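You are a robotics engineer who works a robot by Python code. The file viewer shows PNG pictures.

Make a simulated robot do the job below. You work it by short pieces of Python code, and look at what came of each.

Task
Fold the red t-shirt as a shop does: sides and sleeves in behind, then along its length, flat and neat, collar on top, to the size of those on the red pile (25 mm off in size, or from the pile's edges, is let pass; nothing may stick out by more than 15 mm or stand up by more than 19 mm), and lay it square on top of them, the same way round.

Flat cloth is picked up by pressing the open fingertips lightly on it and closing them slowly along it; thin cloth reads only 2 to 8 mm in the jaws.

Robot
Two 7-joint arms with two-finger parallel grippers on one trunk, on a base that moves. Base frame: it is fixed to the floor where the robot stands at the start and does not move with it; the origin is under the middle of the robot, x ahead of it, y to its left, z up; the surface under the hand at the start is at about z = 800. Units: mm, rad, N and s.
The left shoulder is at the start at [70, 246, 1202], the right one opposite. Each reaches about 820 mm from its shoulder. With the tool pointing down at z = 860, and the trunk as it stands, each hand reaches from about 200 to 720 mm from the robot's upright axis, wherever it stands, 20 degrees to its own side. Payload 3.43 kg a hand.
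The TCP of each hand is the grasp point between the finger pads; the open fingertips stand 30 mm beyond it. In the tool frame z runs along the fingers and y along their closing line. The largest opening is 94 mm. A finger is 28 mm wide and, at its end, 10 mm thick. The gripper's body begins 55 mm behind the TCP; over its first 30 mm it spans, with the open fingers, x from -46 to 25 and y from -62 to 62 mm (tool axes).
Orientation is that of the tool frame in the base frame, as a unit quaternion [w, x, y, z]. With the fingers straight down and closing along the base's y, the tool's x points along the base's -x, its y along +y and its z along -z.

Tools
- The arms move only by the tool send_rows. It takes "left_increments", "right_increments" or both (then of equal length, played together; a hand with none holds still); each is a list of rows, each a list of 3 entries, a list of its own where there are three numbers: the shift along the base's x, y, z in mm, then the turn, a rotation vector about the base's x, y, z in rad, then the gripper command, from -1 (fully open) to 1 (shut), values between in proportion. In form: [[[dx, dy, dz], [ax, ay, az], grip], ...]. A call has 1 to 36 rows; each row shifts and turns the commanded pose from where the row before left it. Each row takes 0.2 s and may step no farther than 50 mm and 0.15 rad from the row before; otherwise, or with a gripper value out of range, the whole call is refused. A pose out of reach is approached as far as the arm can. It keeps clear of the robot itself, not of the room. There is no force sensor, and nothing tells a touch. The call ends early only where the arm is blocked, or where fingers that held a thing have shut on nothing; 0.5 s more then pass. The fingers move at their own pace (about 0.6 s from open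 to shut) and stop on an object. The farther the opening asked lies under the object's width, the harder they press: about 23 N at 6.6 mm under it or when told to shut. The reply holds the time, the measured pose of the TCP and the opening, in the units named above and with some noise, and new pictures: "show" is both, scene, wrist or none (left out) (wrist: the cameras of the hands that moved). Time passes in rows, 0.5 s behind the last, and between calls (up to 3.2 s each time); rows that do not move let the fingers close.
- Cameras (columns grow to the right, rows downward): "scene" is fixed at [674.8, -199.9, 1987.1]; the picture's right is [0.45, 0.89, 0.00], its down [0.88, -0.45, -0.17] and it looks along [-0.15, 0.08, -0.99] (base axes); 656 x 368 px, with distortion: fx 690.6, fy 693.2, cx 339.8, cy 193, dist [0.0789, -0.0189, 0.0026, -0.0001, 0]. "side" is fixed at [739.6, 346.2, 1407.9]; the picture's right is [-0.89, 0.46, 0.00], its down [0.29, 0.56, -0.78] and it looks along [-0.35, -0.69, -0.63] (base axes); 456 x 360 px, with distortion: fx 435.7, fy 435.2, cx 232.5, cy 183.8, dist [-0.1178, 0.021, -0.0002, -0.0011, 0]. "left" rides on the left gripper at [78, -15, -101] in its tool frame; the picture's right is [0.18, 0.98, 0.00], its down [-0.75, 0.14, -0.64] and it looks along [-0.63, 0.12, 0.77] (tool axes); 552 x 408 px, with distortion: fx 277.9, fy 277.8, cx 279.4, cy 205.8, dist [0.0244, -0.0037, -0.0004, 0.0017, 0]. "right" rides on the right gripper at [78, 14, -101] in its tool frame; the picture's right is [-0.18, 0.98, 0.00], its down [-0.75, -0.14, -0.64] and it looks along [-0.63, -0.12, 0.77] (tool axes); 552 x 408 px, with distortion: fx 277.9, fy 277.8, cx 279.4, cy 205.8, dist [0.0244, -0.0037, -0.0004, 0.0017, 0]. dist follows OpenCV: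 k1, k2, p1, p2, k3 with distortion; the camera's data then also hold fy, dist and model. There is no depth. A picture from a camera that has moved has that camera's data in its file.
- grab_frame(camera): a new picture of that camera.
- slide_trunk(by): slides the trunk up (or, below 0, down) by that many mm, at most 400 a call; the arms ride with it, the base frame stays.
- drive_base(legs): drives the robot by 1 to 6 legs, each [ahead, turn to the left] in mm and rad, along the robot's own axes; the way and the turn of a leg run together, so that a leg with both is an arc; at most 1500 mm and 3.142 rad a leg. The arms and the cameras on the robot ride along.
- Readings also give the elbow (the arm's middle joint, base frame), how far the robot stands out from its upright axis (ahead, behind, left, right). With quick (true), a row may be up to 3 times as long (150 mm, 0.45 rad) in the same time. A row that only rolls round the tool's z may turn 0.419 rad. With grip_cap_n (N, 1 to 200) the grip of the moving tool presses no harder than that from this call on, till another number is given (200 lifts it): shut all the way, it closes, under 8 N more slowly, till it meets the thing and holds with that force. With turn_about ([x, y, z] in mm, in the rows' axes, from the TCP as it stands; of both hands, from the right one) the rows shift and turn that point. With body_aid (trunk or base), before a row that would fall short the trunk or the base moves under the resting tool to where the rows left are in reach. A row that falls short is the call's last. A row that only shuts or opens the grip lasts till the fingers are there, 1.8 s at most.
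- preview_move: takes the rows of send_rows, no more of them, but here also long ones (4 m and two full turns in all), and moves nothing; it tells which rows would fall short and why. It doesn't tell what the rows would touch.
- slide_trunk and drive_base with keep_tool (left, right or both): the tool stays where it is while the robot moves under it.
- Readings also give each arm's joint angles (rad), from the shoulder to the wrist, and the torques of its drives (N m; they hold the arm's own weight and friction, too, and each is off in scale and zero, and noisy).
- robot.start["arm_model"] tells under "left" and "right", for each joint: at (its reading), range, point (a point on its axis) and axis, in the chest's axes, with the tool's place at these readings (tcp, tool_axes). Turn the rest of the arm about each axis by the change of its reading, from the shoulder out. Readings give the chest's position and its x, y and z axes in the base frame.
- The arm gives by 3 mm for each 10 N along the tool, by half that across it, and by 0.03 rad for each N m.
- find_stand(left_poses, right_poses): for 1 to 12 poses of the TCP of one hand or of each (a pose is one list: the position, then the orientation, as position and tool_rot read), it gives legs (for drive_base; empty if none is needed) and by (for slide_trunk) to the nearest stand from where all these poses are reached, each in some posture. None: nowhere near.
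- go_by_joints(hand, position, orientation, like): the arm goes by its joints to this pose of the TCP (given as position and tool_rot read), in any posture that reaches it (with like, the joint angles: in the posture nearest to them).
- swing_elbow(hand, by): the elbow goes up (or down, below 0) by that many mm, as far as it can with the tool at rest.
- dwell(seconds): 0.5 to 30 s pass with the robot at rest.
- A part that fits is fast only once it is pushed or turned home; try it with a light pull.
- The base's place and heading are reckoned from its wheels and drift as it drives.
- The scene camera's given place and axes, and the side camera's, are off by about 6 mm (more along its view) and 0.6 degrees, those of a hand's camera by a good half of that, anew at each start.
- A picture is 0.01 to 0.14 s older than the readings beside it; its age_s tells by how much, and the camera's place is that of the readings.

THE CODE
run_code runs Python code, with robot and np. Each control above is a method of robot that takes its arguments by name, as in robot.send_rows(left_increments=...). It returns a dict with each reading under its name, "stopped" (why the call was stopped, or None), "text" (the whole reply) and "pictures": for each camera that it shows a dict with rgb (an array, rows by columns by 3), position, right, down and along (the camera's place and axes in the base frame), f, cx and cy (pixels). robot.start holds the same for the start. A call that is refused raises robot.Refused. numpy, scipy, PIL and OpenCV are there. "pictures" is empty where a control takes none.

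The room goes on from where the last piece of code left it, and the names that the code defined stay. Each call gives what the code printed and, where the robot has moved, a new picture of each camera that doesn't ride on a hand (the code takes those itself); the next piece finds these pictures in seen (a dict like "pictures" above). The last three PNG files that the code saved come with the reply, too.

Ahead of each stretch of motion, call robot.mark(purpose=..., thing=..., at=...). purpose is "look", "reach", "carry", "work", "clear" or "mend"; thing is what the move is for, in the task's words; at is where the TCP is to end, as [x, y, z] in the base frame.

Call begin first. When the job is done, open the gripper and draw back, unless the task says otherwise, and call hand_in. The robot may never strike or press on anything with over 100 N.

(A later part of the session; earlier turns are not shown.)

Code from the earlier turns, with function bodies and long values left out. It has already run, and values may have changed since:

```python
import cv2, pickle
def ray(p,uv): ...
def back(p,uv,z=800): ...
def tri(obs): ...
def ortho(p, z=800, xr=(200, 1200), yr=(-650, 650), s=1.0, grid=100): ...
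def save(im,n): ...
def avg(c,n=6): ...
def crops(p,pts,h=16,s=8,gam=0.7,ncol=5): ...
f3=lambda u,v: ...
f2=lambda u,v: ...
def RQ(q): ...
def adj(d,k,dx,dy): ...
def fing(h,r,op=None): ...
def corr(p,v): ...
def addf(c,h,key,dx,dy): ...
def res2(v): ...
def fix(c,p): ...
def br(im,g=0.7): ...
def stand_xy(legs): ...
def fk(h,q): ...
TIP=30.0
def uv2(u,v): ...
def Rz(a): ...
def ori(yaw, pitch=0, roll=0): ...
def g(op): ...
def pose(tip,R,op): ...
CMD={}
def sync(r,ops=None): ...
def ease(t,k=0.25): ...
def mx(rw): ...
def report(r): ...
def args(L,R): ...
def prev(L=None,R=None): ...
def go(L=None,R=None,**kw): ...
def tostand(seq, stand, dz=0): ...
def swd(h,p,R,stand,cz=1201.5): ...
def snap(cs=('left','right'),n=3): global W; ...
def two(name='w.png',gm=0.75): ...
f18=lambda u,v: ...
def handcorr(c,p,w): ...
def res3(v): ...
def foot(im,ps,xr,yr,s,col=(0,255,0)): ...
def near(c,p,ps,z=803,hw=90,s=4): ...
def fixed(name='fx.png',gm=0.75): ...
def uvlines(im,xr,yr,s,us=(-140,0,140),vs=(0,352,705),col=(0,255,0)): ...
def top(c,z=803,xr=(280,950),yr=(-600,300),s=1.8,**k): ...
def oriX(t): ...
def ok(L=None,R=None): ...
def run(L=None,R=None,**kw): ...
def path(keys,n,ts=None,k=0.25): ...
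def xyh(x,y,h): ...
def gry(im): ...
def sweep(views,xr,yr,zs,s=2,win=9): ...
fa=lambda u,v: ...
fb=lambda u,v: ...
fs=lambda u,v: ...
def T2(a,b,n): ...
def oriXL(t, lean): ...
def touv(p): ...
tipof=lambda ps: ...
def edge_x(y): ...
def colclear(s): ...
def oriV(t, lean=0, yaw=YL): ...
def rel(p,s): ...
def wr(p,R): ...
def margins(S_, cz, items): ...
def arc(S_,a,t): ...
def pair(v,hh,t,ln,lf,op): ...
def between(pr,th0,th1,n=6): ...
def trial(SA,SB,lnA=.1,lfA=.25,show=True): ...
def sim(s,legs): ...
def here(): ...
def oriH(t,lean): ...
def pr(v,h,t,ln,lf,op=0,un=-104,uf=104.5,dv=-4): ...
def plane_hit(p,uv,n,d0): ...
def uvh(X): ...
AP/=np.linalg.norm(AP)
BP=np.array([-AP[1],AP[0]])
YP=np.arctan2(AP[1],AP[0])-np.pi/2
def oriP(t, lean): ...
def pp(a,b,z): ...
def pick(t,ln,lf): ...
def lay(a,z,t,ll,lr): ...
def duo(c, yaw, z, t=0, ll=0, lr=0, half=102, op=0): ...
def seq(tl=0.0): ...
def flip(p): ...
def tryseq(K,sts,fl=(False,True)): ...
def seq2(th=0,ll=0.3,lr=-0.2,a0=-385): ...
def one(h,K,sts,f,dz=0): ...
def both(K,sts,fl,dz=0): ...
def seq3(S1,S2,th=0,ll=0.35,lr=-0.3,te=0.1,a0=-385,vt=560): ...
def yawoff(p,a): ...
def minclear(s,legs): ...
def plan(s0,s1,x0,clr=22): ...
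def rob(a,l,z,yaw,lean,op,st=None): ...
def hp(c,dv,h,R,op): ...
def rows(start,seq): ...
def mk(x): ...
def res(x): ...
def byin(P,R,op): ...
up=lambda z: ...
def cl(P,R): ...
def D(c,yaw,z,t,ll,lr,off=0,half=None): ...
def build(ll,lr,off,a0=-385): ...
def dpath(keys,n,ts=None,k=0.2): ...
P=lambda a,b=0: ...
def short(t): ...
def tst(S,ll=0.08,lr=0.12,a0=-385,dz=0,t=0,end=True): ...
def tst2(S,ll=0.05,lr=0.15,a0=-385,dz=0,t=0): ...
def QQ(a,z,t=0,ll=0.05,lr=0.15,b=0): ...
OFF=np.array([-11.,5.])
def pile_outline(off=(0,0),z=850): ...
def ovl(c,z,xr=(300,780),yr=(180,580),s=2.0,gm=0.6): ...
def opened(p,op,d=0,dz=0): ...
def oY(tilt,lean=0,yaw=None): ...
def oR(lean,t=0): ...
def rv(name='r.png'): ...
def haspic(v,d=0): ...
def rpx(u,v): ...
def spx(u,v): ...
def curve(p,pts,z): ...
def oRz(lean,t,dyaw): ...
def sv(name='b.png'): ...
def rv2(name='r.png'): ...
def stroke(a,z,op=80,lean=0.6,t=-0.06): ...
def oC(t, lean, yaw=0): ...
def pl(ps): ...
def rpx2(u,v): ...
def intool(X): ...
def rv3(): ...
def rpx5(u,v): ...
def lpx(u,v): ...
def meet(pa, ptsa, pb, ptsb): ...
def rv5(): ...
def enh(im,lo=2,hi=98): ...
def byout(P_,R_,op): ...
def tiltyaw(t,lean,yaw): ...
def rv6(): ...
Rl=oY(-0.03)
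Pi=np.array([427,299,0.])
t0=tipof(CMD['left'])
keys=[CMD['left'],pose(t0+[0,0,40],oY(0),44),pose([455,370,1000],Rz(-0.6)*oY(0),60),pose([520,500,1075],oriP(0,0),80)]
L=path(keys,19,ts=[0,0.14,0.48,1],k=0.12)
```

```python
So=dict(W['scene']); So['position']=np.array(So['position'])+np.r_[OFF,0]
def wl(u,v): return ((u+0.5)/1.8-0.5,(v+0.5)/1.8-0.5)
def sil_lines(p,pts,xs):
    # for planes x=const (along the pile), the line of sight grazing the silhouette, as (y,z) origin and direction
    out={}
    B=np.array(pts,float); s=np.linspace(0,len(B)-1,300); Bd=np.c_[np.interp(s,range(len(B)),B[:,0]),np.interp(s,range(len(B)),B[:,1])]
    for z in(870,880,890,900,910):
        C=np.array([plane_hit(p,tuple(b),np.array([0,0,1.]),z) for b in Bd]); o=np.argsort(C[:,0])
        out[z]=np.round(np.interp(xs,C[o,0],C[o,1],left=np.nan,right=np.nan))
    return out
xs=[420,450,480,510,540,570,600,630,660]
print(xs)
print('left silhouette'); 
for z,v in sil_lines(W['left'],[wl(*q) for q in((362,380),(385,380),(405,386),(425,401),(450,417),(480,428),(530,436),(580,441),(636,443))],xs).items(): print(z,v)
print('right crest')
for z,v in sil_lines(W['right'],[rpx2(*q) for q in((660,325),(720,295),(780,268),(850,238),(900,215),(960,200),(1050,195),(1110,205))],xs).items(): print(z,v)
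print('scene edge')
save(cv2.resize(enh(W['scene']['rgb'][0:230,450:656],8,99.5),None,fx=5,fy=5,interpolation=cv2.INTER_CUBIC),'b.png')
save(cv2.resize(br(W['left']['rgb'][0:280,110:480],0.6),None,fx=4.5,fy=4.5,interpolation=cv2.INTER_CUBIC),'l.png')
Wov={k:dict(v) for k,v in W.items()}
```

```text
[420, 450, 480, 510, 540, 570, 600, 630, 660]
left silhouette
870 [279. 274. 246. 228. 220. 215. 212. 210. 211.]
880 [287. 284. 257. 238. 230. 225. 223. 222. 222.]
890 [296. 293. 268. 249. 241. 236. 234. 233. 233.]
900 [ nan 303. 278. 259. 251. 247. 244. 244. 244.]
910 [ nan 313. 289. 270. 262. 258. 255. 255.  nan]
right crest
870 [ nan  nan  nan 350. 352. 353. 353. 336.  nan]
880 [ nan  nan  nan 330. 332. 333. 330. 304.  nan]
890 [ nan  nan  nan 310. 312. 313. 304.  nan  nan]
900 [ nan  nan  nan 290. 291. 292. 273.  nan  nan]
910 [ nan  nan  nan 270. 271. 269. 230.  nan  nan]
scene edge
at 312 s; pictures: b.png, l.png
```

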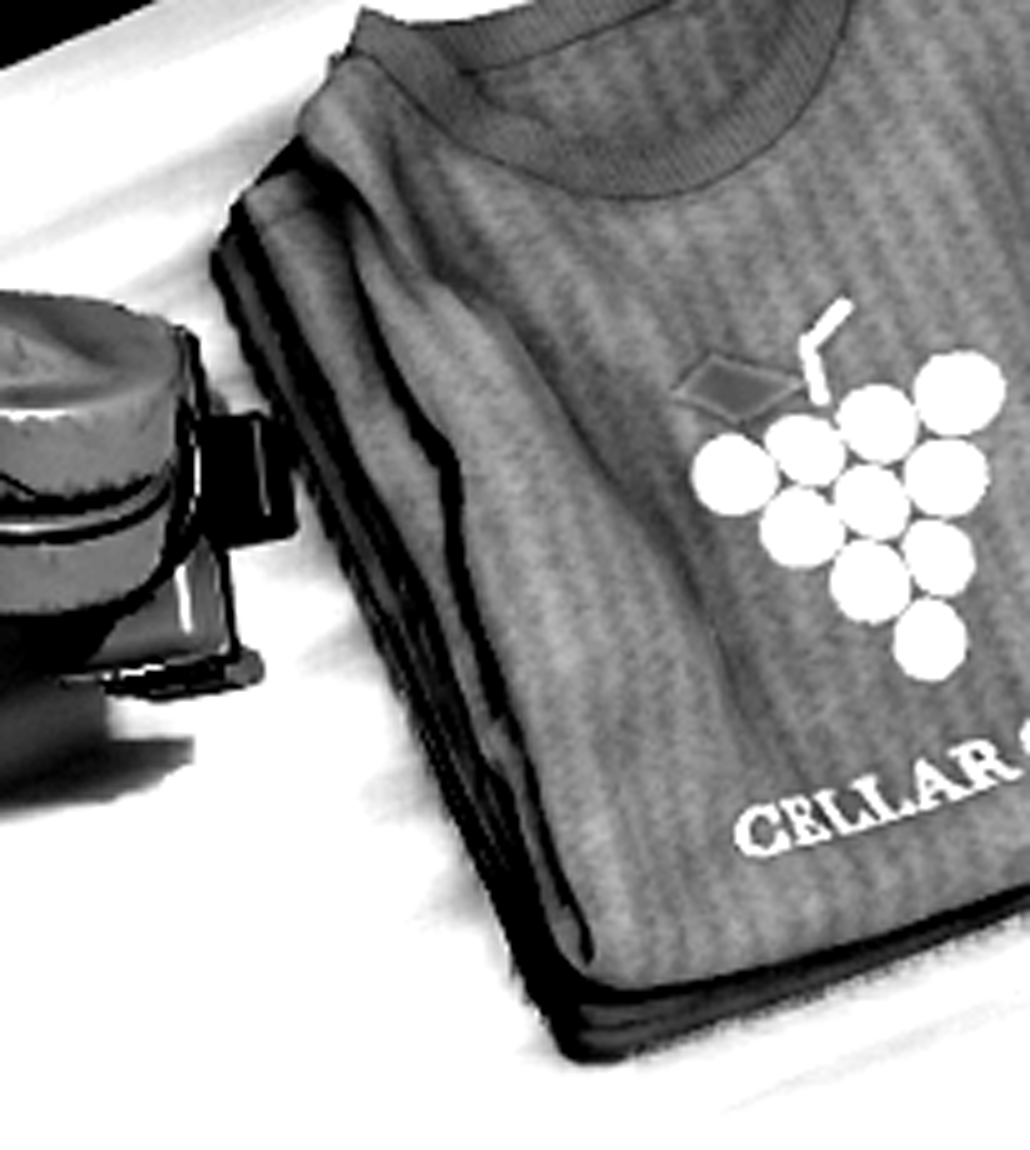

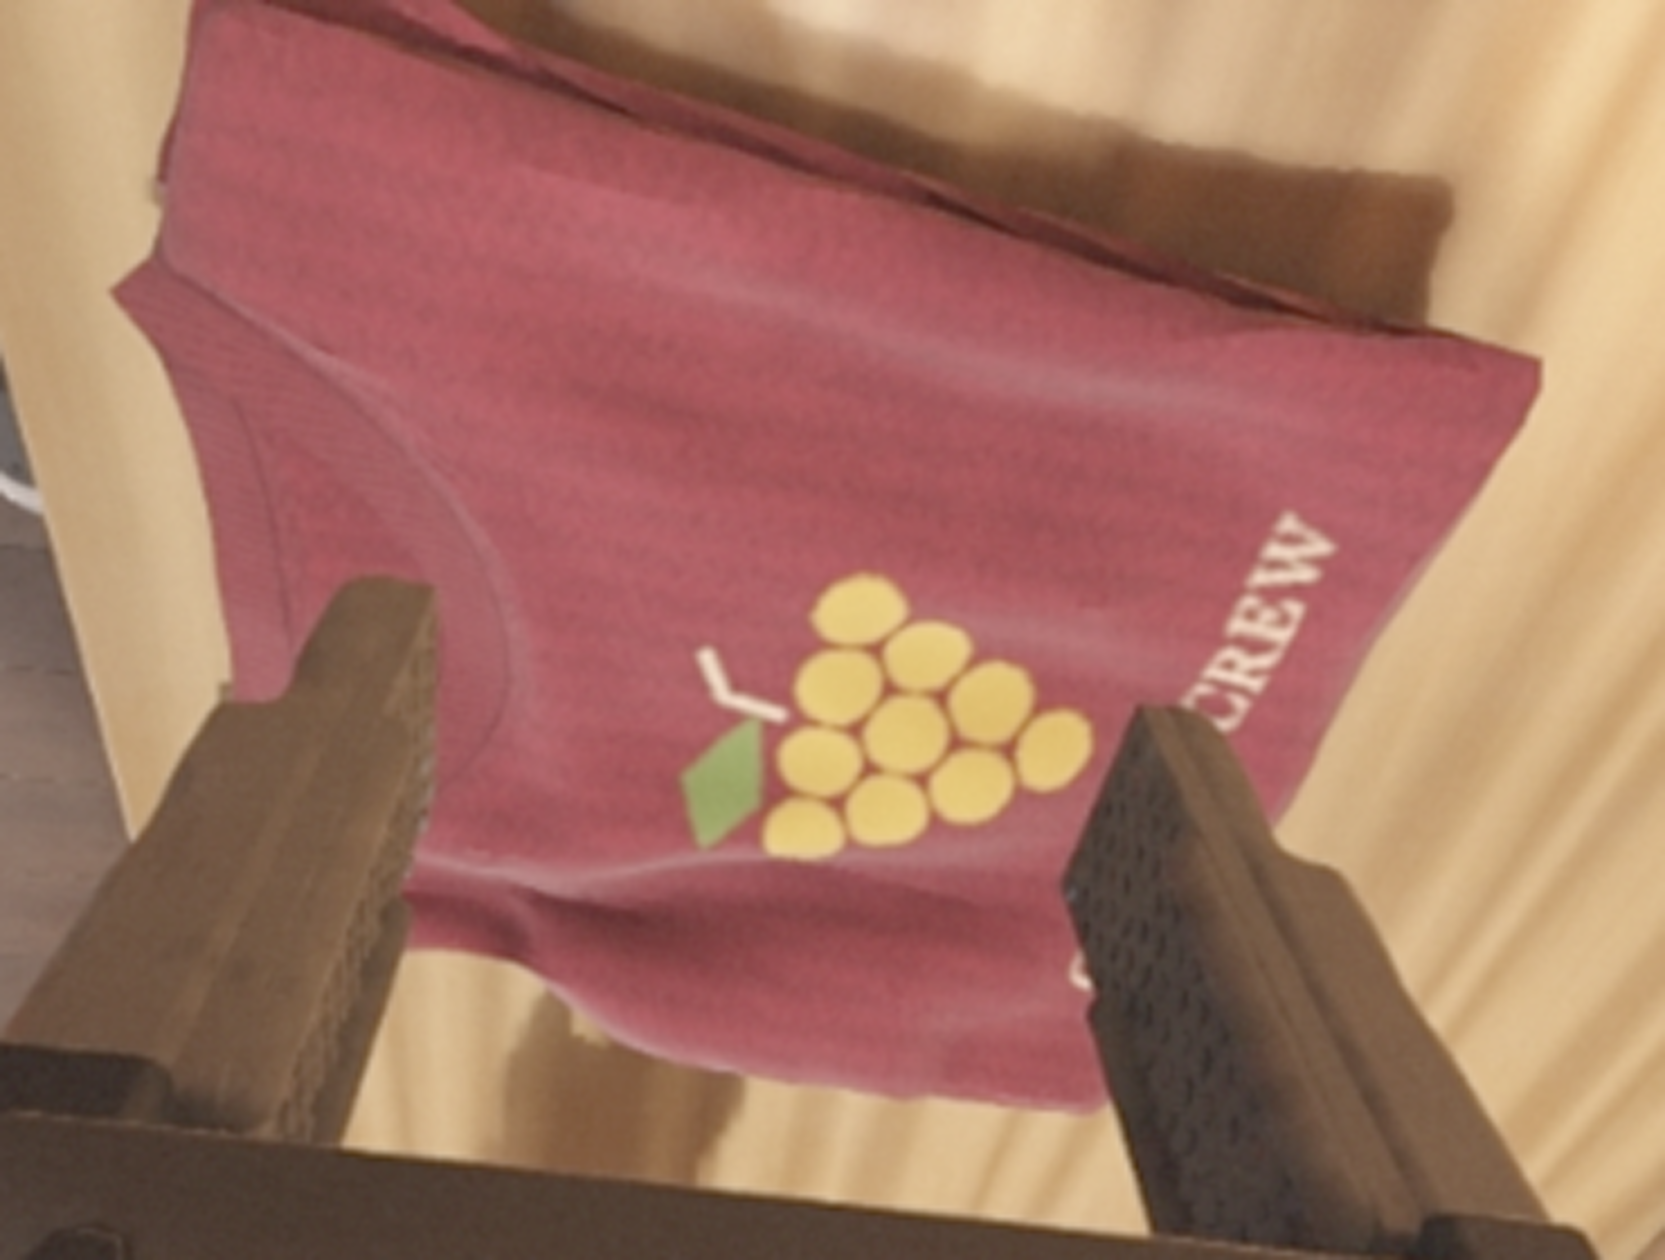

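```python
L=path([CMD['left'],pose([548,470,1050],oriP(0,0.08),90)],3,k=0.3)
robot.mark(purpose='mend',thing='red t-shirt',at=[550,330,895])
r=run(L,None)
snap(('left',),8); Wov2={k:dict(v) for k,v in W.items()}
from scipy import ndimage as ndi
def hmap(pa,pb,xr=(350,740),yr=(200,570),s=1.0,zs=np.arange(840,921,1.5),win=9):
    def prep(p,z):
        im=ortho(p,z,xr,yr,s,0).astype(np.float32); g_=im[...,0]+0.5*im[...,1]
        m=(im[...,0]>1.35*im[...,1])|((im[...,0]>150)&(im[...,1]>130)&(im[...,2]<0.62*im[...,1]))
        h=ndi.gaussian_filter(g_,0.9)-ndi.gaussian_filter(g_,5); return h,m
    C=[];M=[]
    for z in zs:
        a,ma=prep(pa,z); b,mb=prep(pb,z); G=lambda v: ndi.gaussian_filter(v,win)
        a=a/np.sqrt(ndi.gaussian_filter(a*a,3)+0.3); b=b/np.sqrt(ndi.gaussian_filter(b*b,3)+0.3); w=(ma&mb).astype(np.float32)
        C.append(G(a*b*w)/np.sqrt(G(a*a*w)*G(b*b*w)+1e-3)); M.append(w)
    C=np.array(C); i=C.argmax(0); Z=zs[i]; q=C.max(0); m=np.take_along_axis(np.array(M),i[None],0)[0]
    return Z,q*m,xr,yr
def showh(H,thr=0.35,step=20):
    Z,q,xr,yr=H
    ys=list(range(yr[1]-20,yr[0],-step)); print('   x '+' '.join('%3d'%y for y in ys))
    for x in range(xr[1]-20,xr[0],-step):
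        print('%4d '%x+' '.join(('%3d'%(Z[xr[1]-x,yr[1]-y]-800) if q[xr[1]-x,yr[1]-y]>thr else '  .') for y in ys))
H1=hmap(Wov['left'],Wov2['left']); showh(H1)
```

```text
t 313.5 stopped None base [88.9, 360.3, -0.106] chest [87.0, 362.0, 1253.9]
left [548.5, 471.9, 1080.3] err [ 0.2 -0.5  0.4] roterr [ 0.003 -0.002  0.001] open 90.1 q [1.717, 0.918, 1.456, 2.023, -0.909, -1.765, 0.068] tau [11.85, -0.43, 8.8, -0.91, 0.0, 0.1, 0.01] elb [403.0, 788.0, 1280.1]
right [498.6, 147.5, 961.5] err [ 0.1  0.5 -0.5] roterr [ 0.005  0.    -0.003] open 68.3 q [1.918, 0.99, 0.805, 2.028, -1.004, -0.834, -0.367] tau [11.35, -2.12, 7.11, 0.08, 0.32, 0.25, 0.01] elb [276.0, -138.0, 1295.0]
   x 550 530 510 490 470 450 430 410 390 370 350 330 310 290 270 250 230 210
 720   .   .   .   .   .   .   .   .  50  49   .  40   .   .   .   .   .   .
 700   .   .   .  85  82  76  71  67  61  40   .   .   .   .   .   .   .   .
 680   .   .  82  80  80  74  70   .  56  44   .   .   .   .   .   .   .   .
 660   .   .  83  79  74  71  70  58  40   .   .   .   .   .  56  46  83   .
 640   .   .  94  80  73  70  70  64  44  40  40  40  41  83  74 100  86   .
 620   .   . 103  88  68  70  76  73  65  67  62  52  58  79 103 103   .   .
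 600   .   .  58  94  73  79  83  73  70  76  74  67  64  97 106  98  86   .
 580   .   .  86  80  68  79  82  71  71  76  77  71  86  94 110 101   .   .
 560   .   .  86  80  70  77  77  73  73  76  80  74  61 103 109 100  85   .
 540   .   .  86  73  74  82  82  77  74  74  79  74  62 104 100  92   .   .
 520   .   .  77  73  82  83  82  79   .   .   .  76  64 104 104  92  82  70
 500   .   .  83  77  82  82  82  79  74  74  80  77  76 101 103  89  76   .
 480   .   .  83  80  83  82  80  79  77  74  80  85  76  58  40  92  71  56
 460   .   .  68  83  82  79  76  74  68  70  67  85  76  92   .   .  58  46
 440   .   .   .  82  79  74  70  64  55   .   .   .  98  79   .   .   .   .
 420   .   .   .  79  73  70  61  49   .   .  76   .   .   .   .   .   .   .
 400   .   .   .  76  67  65  64  64   .   .   .  52   .   .   .   .   . 106
 380   .   .   .  70  62  62  62  62  62   .   .   .   .   .   .   .   .   .
 360   .   .   .   .   .   .   .   .   .   .   .   .   .   .  76 104   .  68
at 314 s; pictures: scene, side
```

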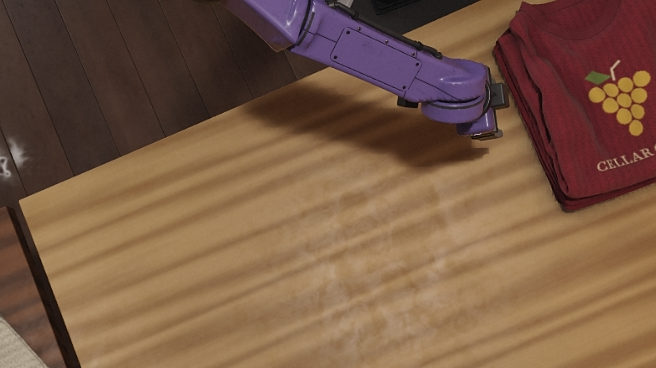

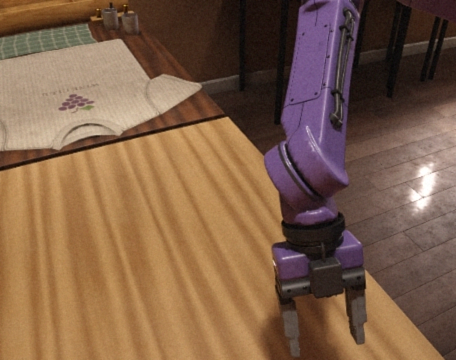

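```python
snap(('left','right','scene','side'),4)
two('w.png'); rv2('r.png'); sv('b.png')
print(AP,BP,YP,TIP,OFF)
```

```text
[ 0.99360016 -0.11295454] [0.11295454 0.99360016] -1.6839924540931221 30.0 [-11.   5.]
at 314 s; pictures: w.png, r.png, b.png
```

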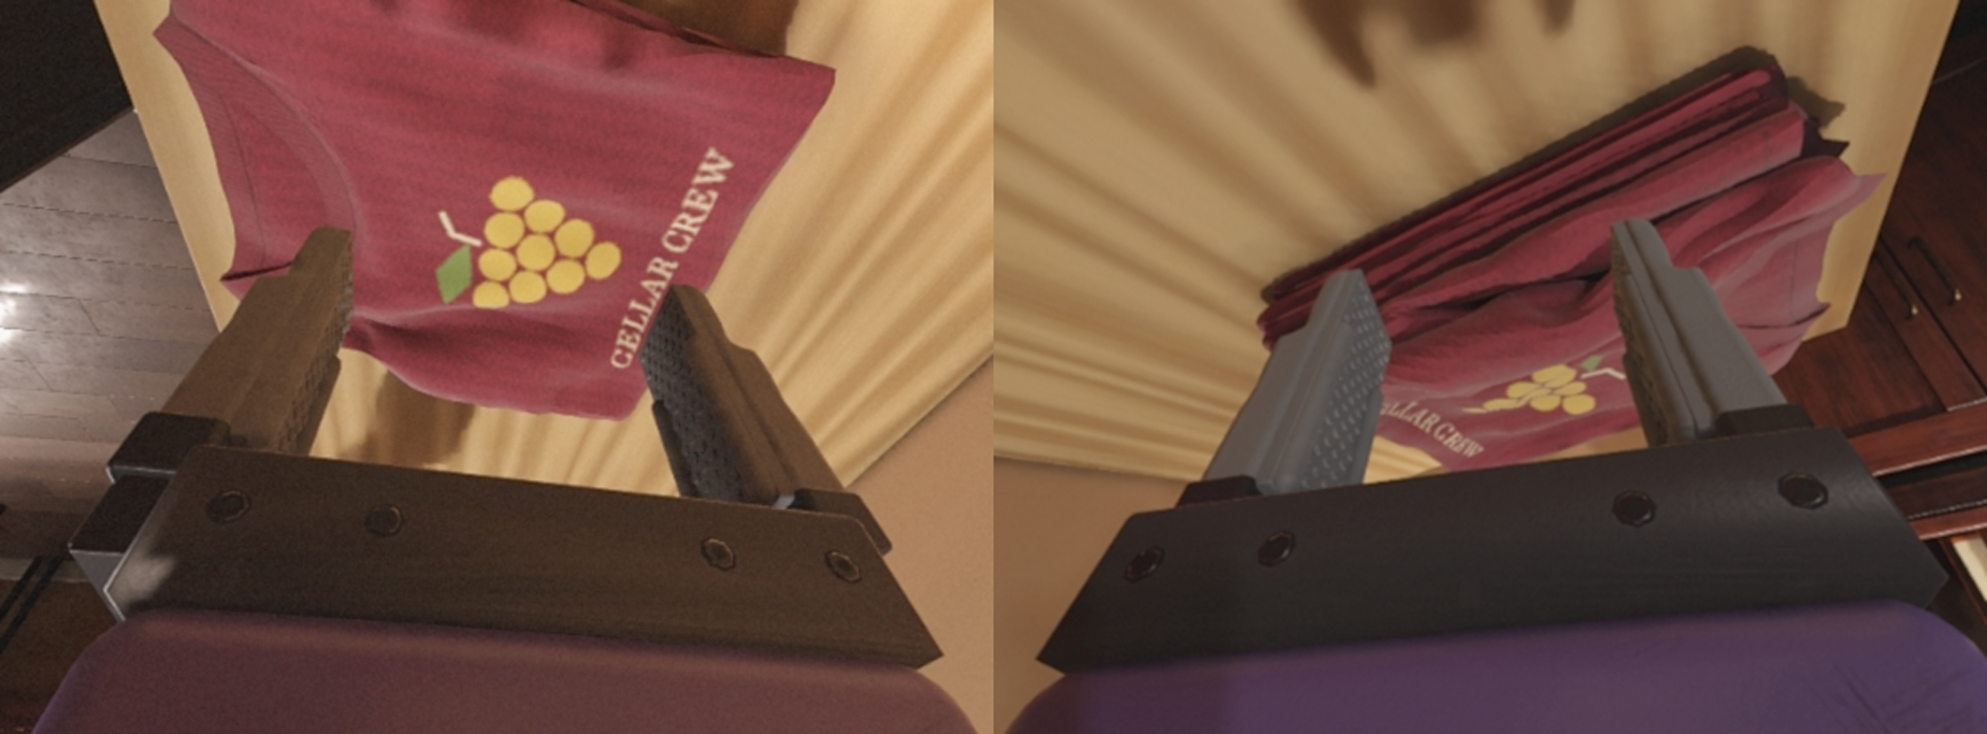

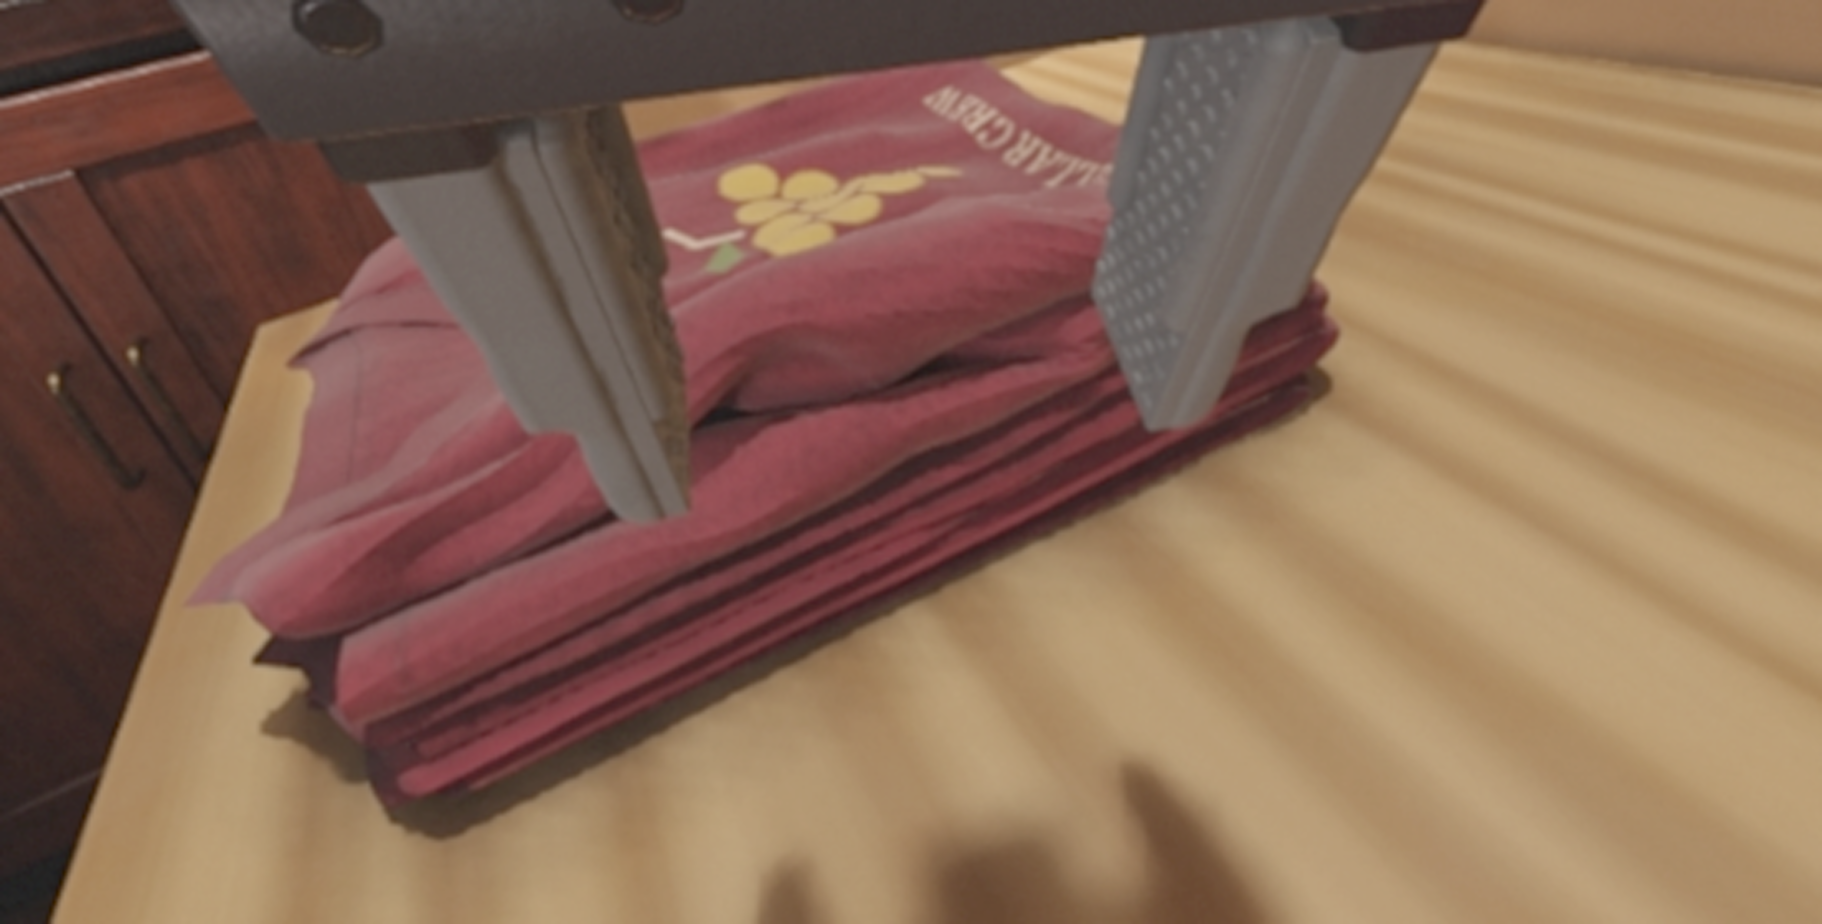

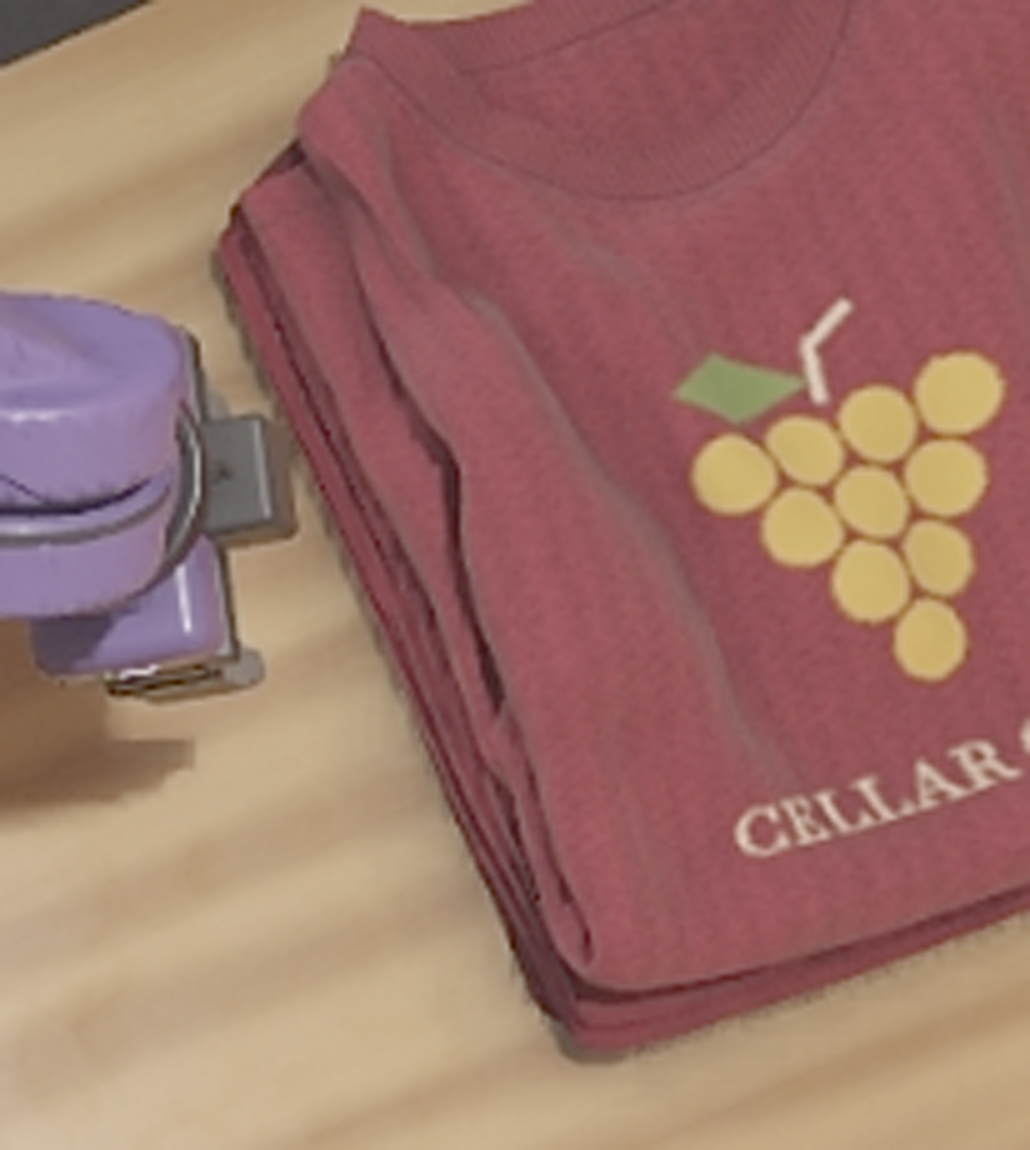

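```python
W0=dict(W)
R1=oriP(0,0.35)
robot.mark(purpose='mend',thing='red t-shirt',at=list(np.round(pose((550,316,865),R1,86)[0])))
L=path([CMD['left'],pose((550,385,950),oriP(0,0.25),88),pose((550,332,888),R1,86),pose((550,318,866),R1,86)],12,ts=[0,0.42,0.75,1])
r=run(L)
snap(('left','right','scene'),3); two('w.png'); rv2('r.png'); sv('b.png')
```

```text
t 317.0 stopped None base [88.9, 360.3, -0.106] chest [86.9, 362.0, 1254.5]
left [551.6, 327.7, 895.3] err [ 0.4 -0.5  1.1] roterr [ 0.003 -0.003  0.   ] open 84.2 q [1.237, 0.538, 1.459, 1.667, -1.419, -1.18, -0.126] tau [14.05, -0.29, 8.18, 2.02, 0.24, 0.21, 0.06] elb [444.0, 694.0, 1165.0]
right [498.5, 147.5, 961.4] err [-0.   0.5 -0.6] roterr [ 0.005  0.    -0.003] open 68.3 q [1.916, 0.988, 0.805, 2.026, -1.005, -0.834, -0.368] tau [11.86, -1.83, 7.04, 0.37, 0.27, 0.27, 0.06] elb [277.0, -138.0, 1295.0]
at 317 s; pictures: scene, side, w.png, r.png, b.png
```

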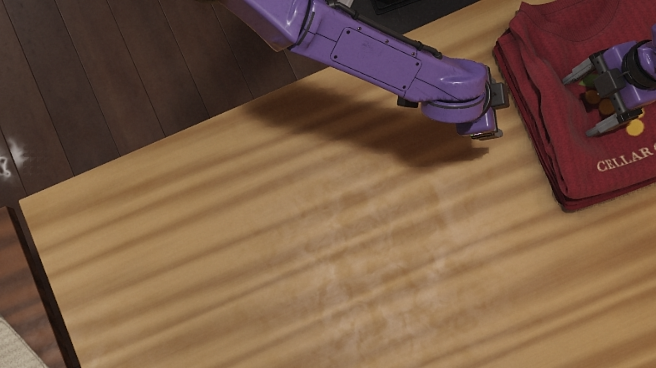

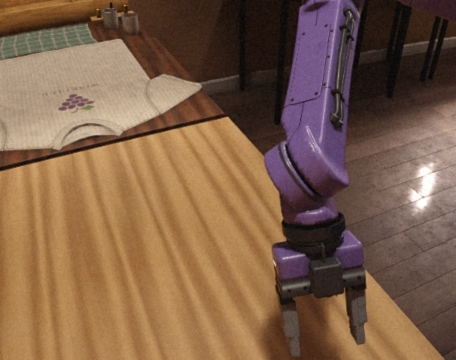

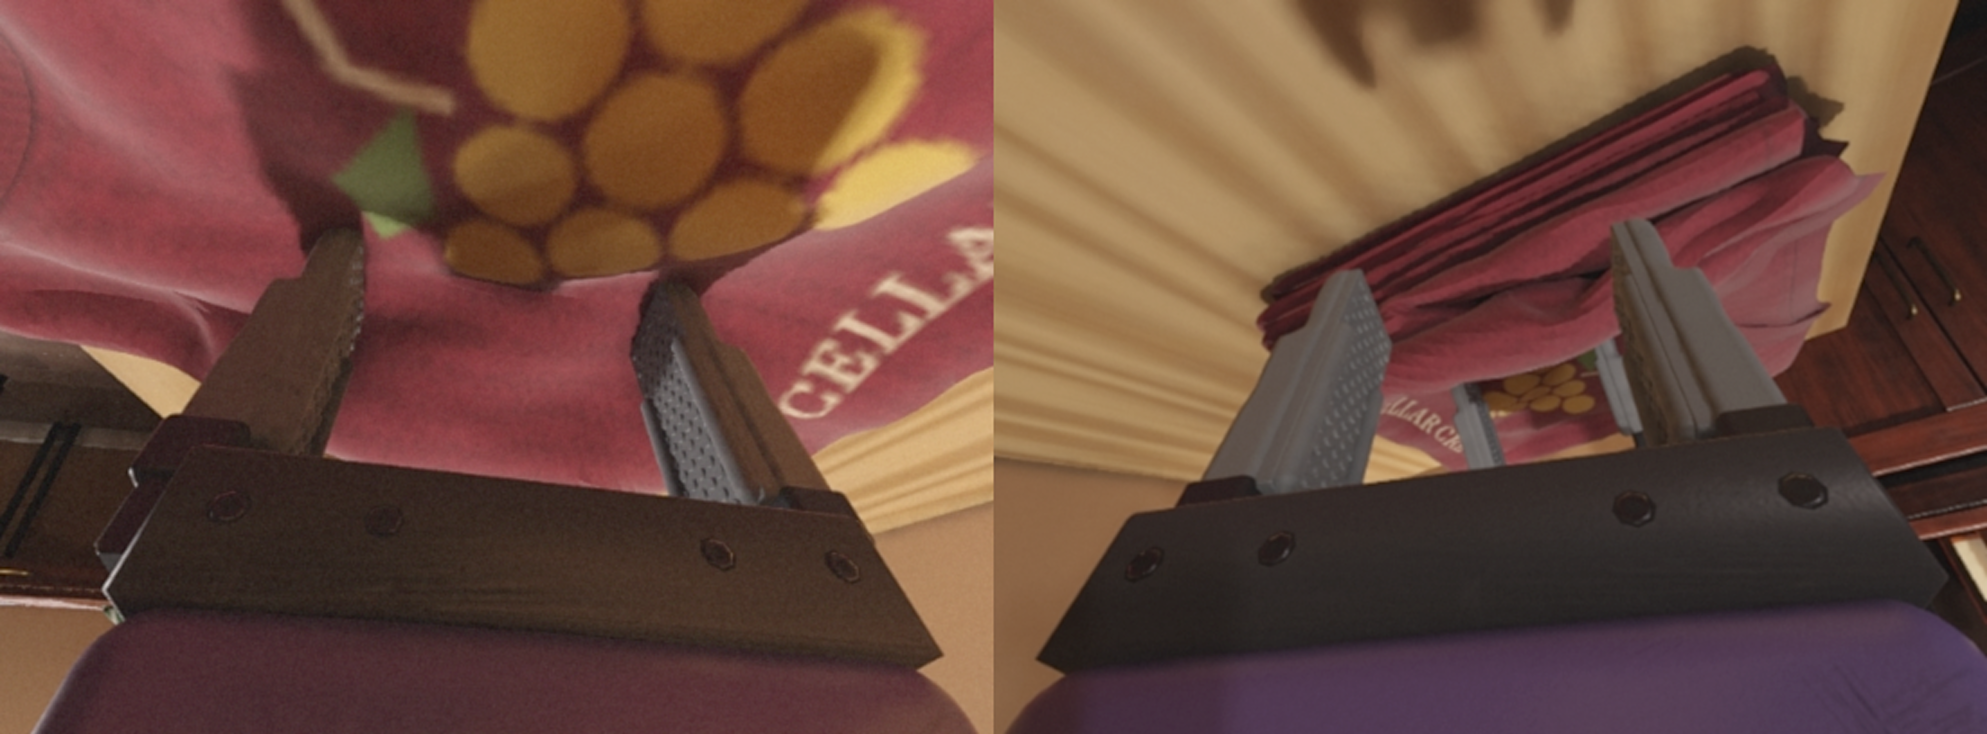

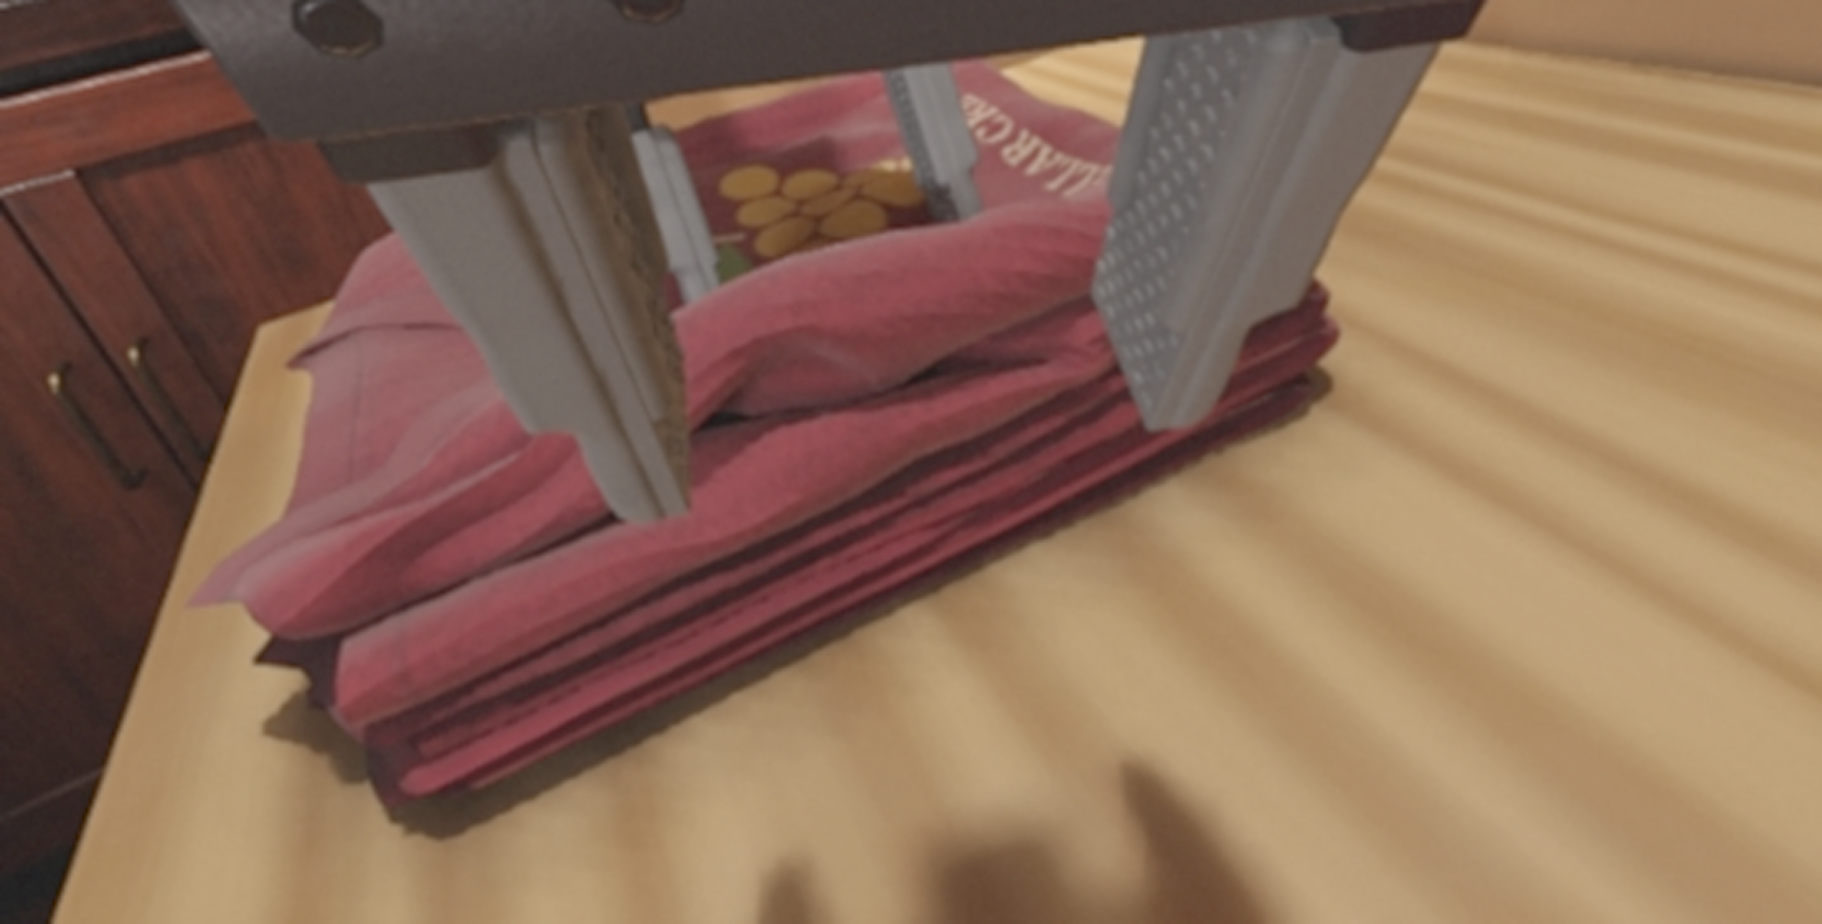

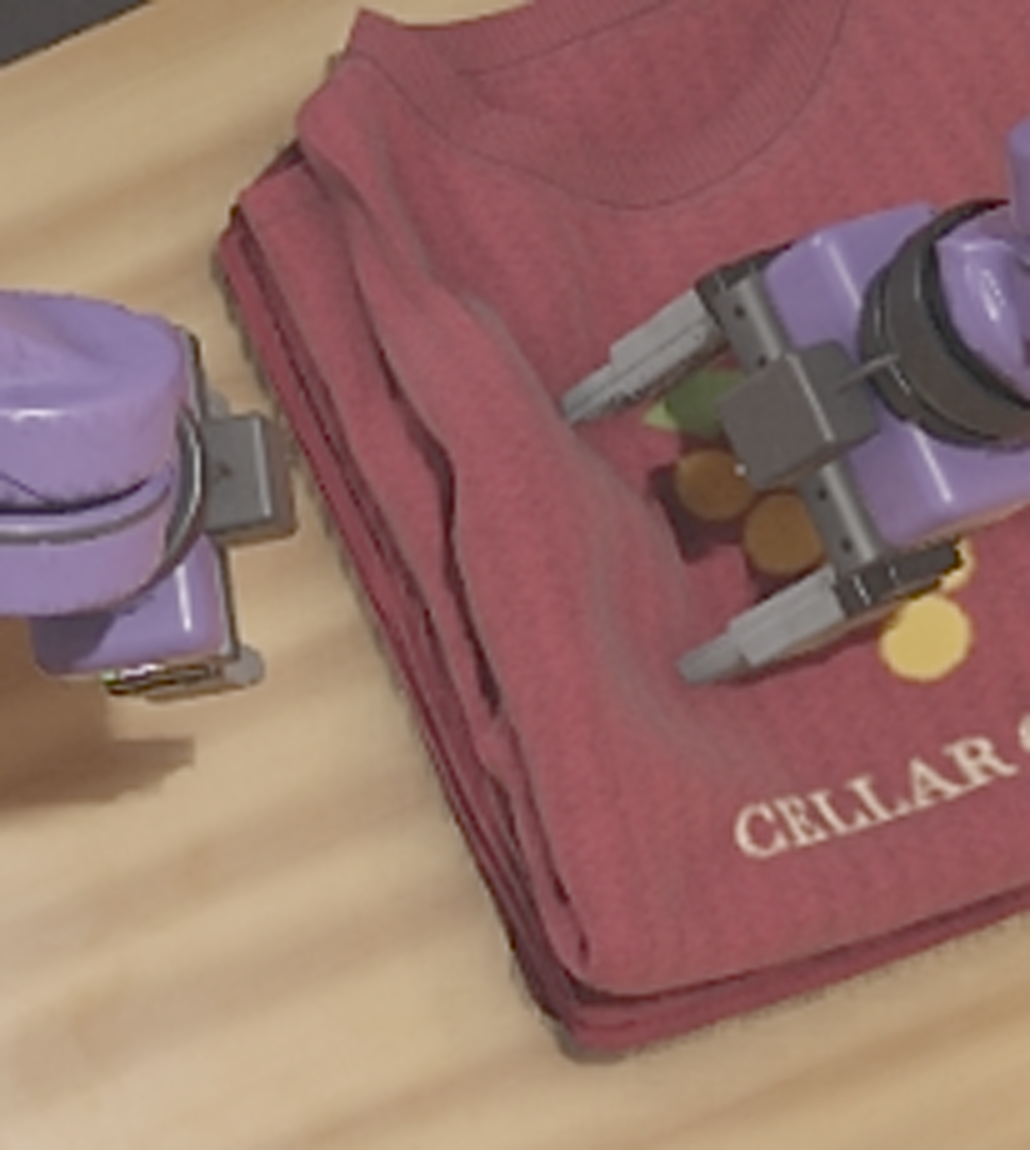

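```python
robot.mark(purpose='mend',thing='red t-shirt',at=list(np.round(pose((546,286,865),R1,86)[0])))
L=path([CMD['left'],pose((546.5,288,865),R1,86)],6)
r=run(L)
snap(('left','right','scene'),3); two('w.png'); rv2('r.png'); sv('b.png')
```

```text
t 318.9 stopped None base [88.9, 360.3, -0.106] chest [87.0, 362.0, 1254.5]
left [548.4, 298.1, 893.9] err [ 0.7 -0.1  0.7] roterr [0.006 0.    0.002] open 84.2 q [1.251, 0.443, 1.438, 1.606, -1.419, -1.173, -0.087] tau [14.34, -0.97, 8.56, 2.51, 0.23, 0.32, 0.1] elb [452.0, 668.0, 1165.0]
right [498.6, 147.5, 961.5] err [ 0.1  0.5 -0.5] roterr [ 0.005  0.    -0.003] open 68.3 q [1.916, 0.988, 0.805, 2.026, -1.005, -0.834, -0.368] tau [11.74, -1.95, 7.15, 0.29, 0.3, 0.28, 0.03] elb [277.0, -138.0, 1295.0]
at 320 s; pictures: scene, side, w.png, r.png, b.png
```

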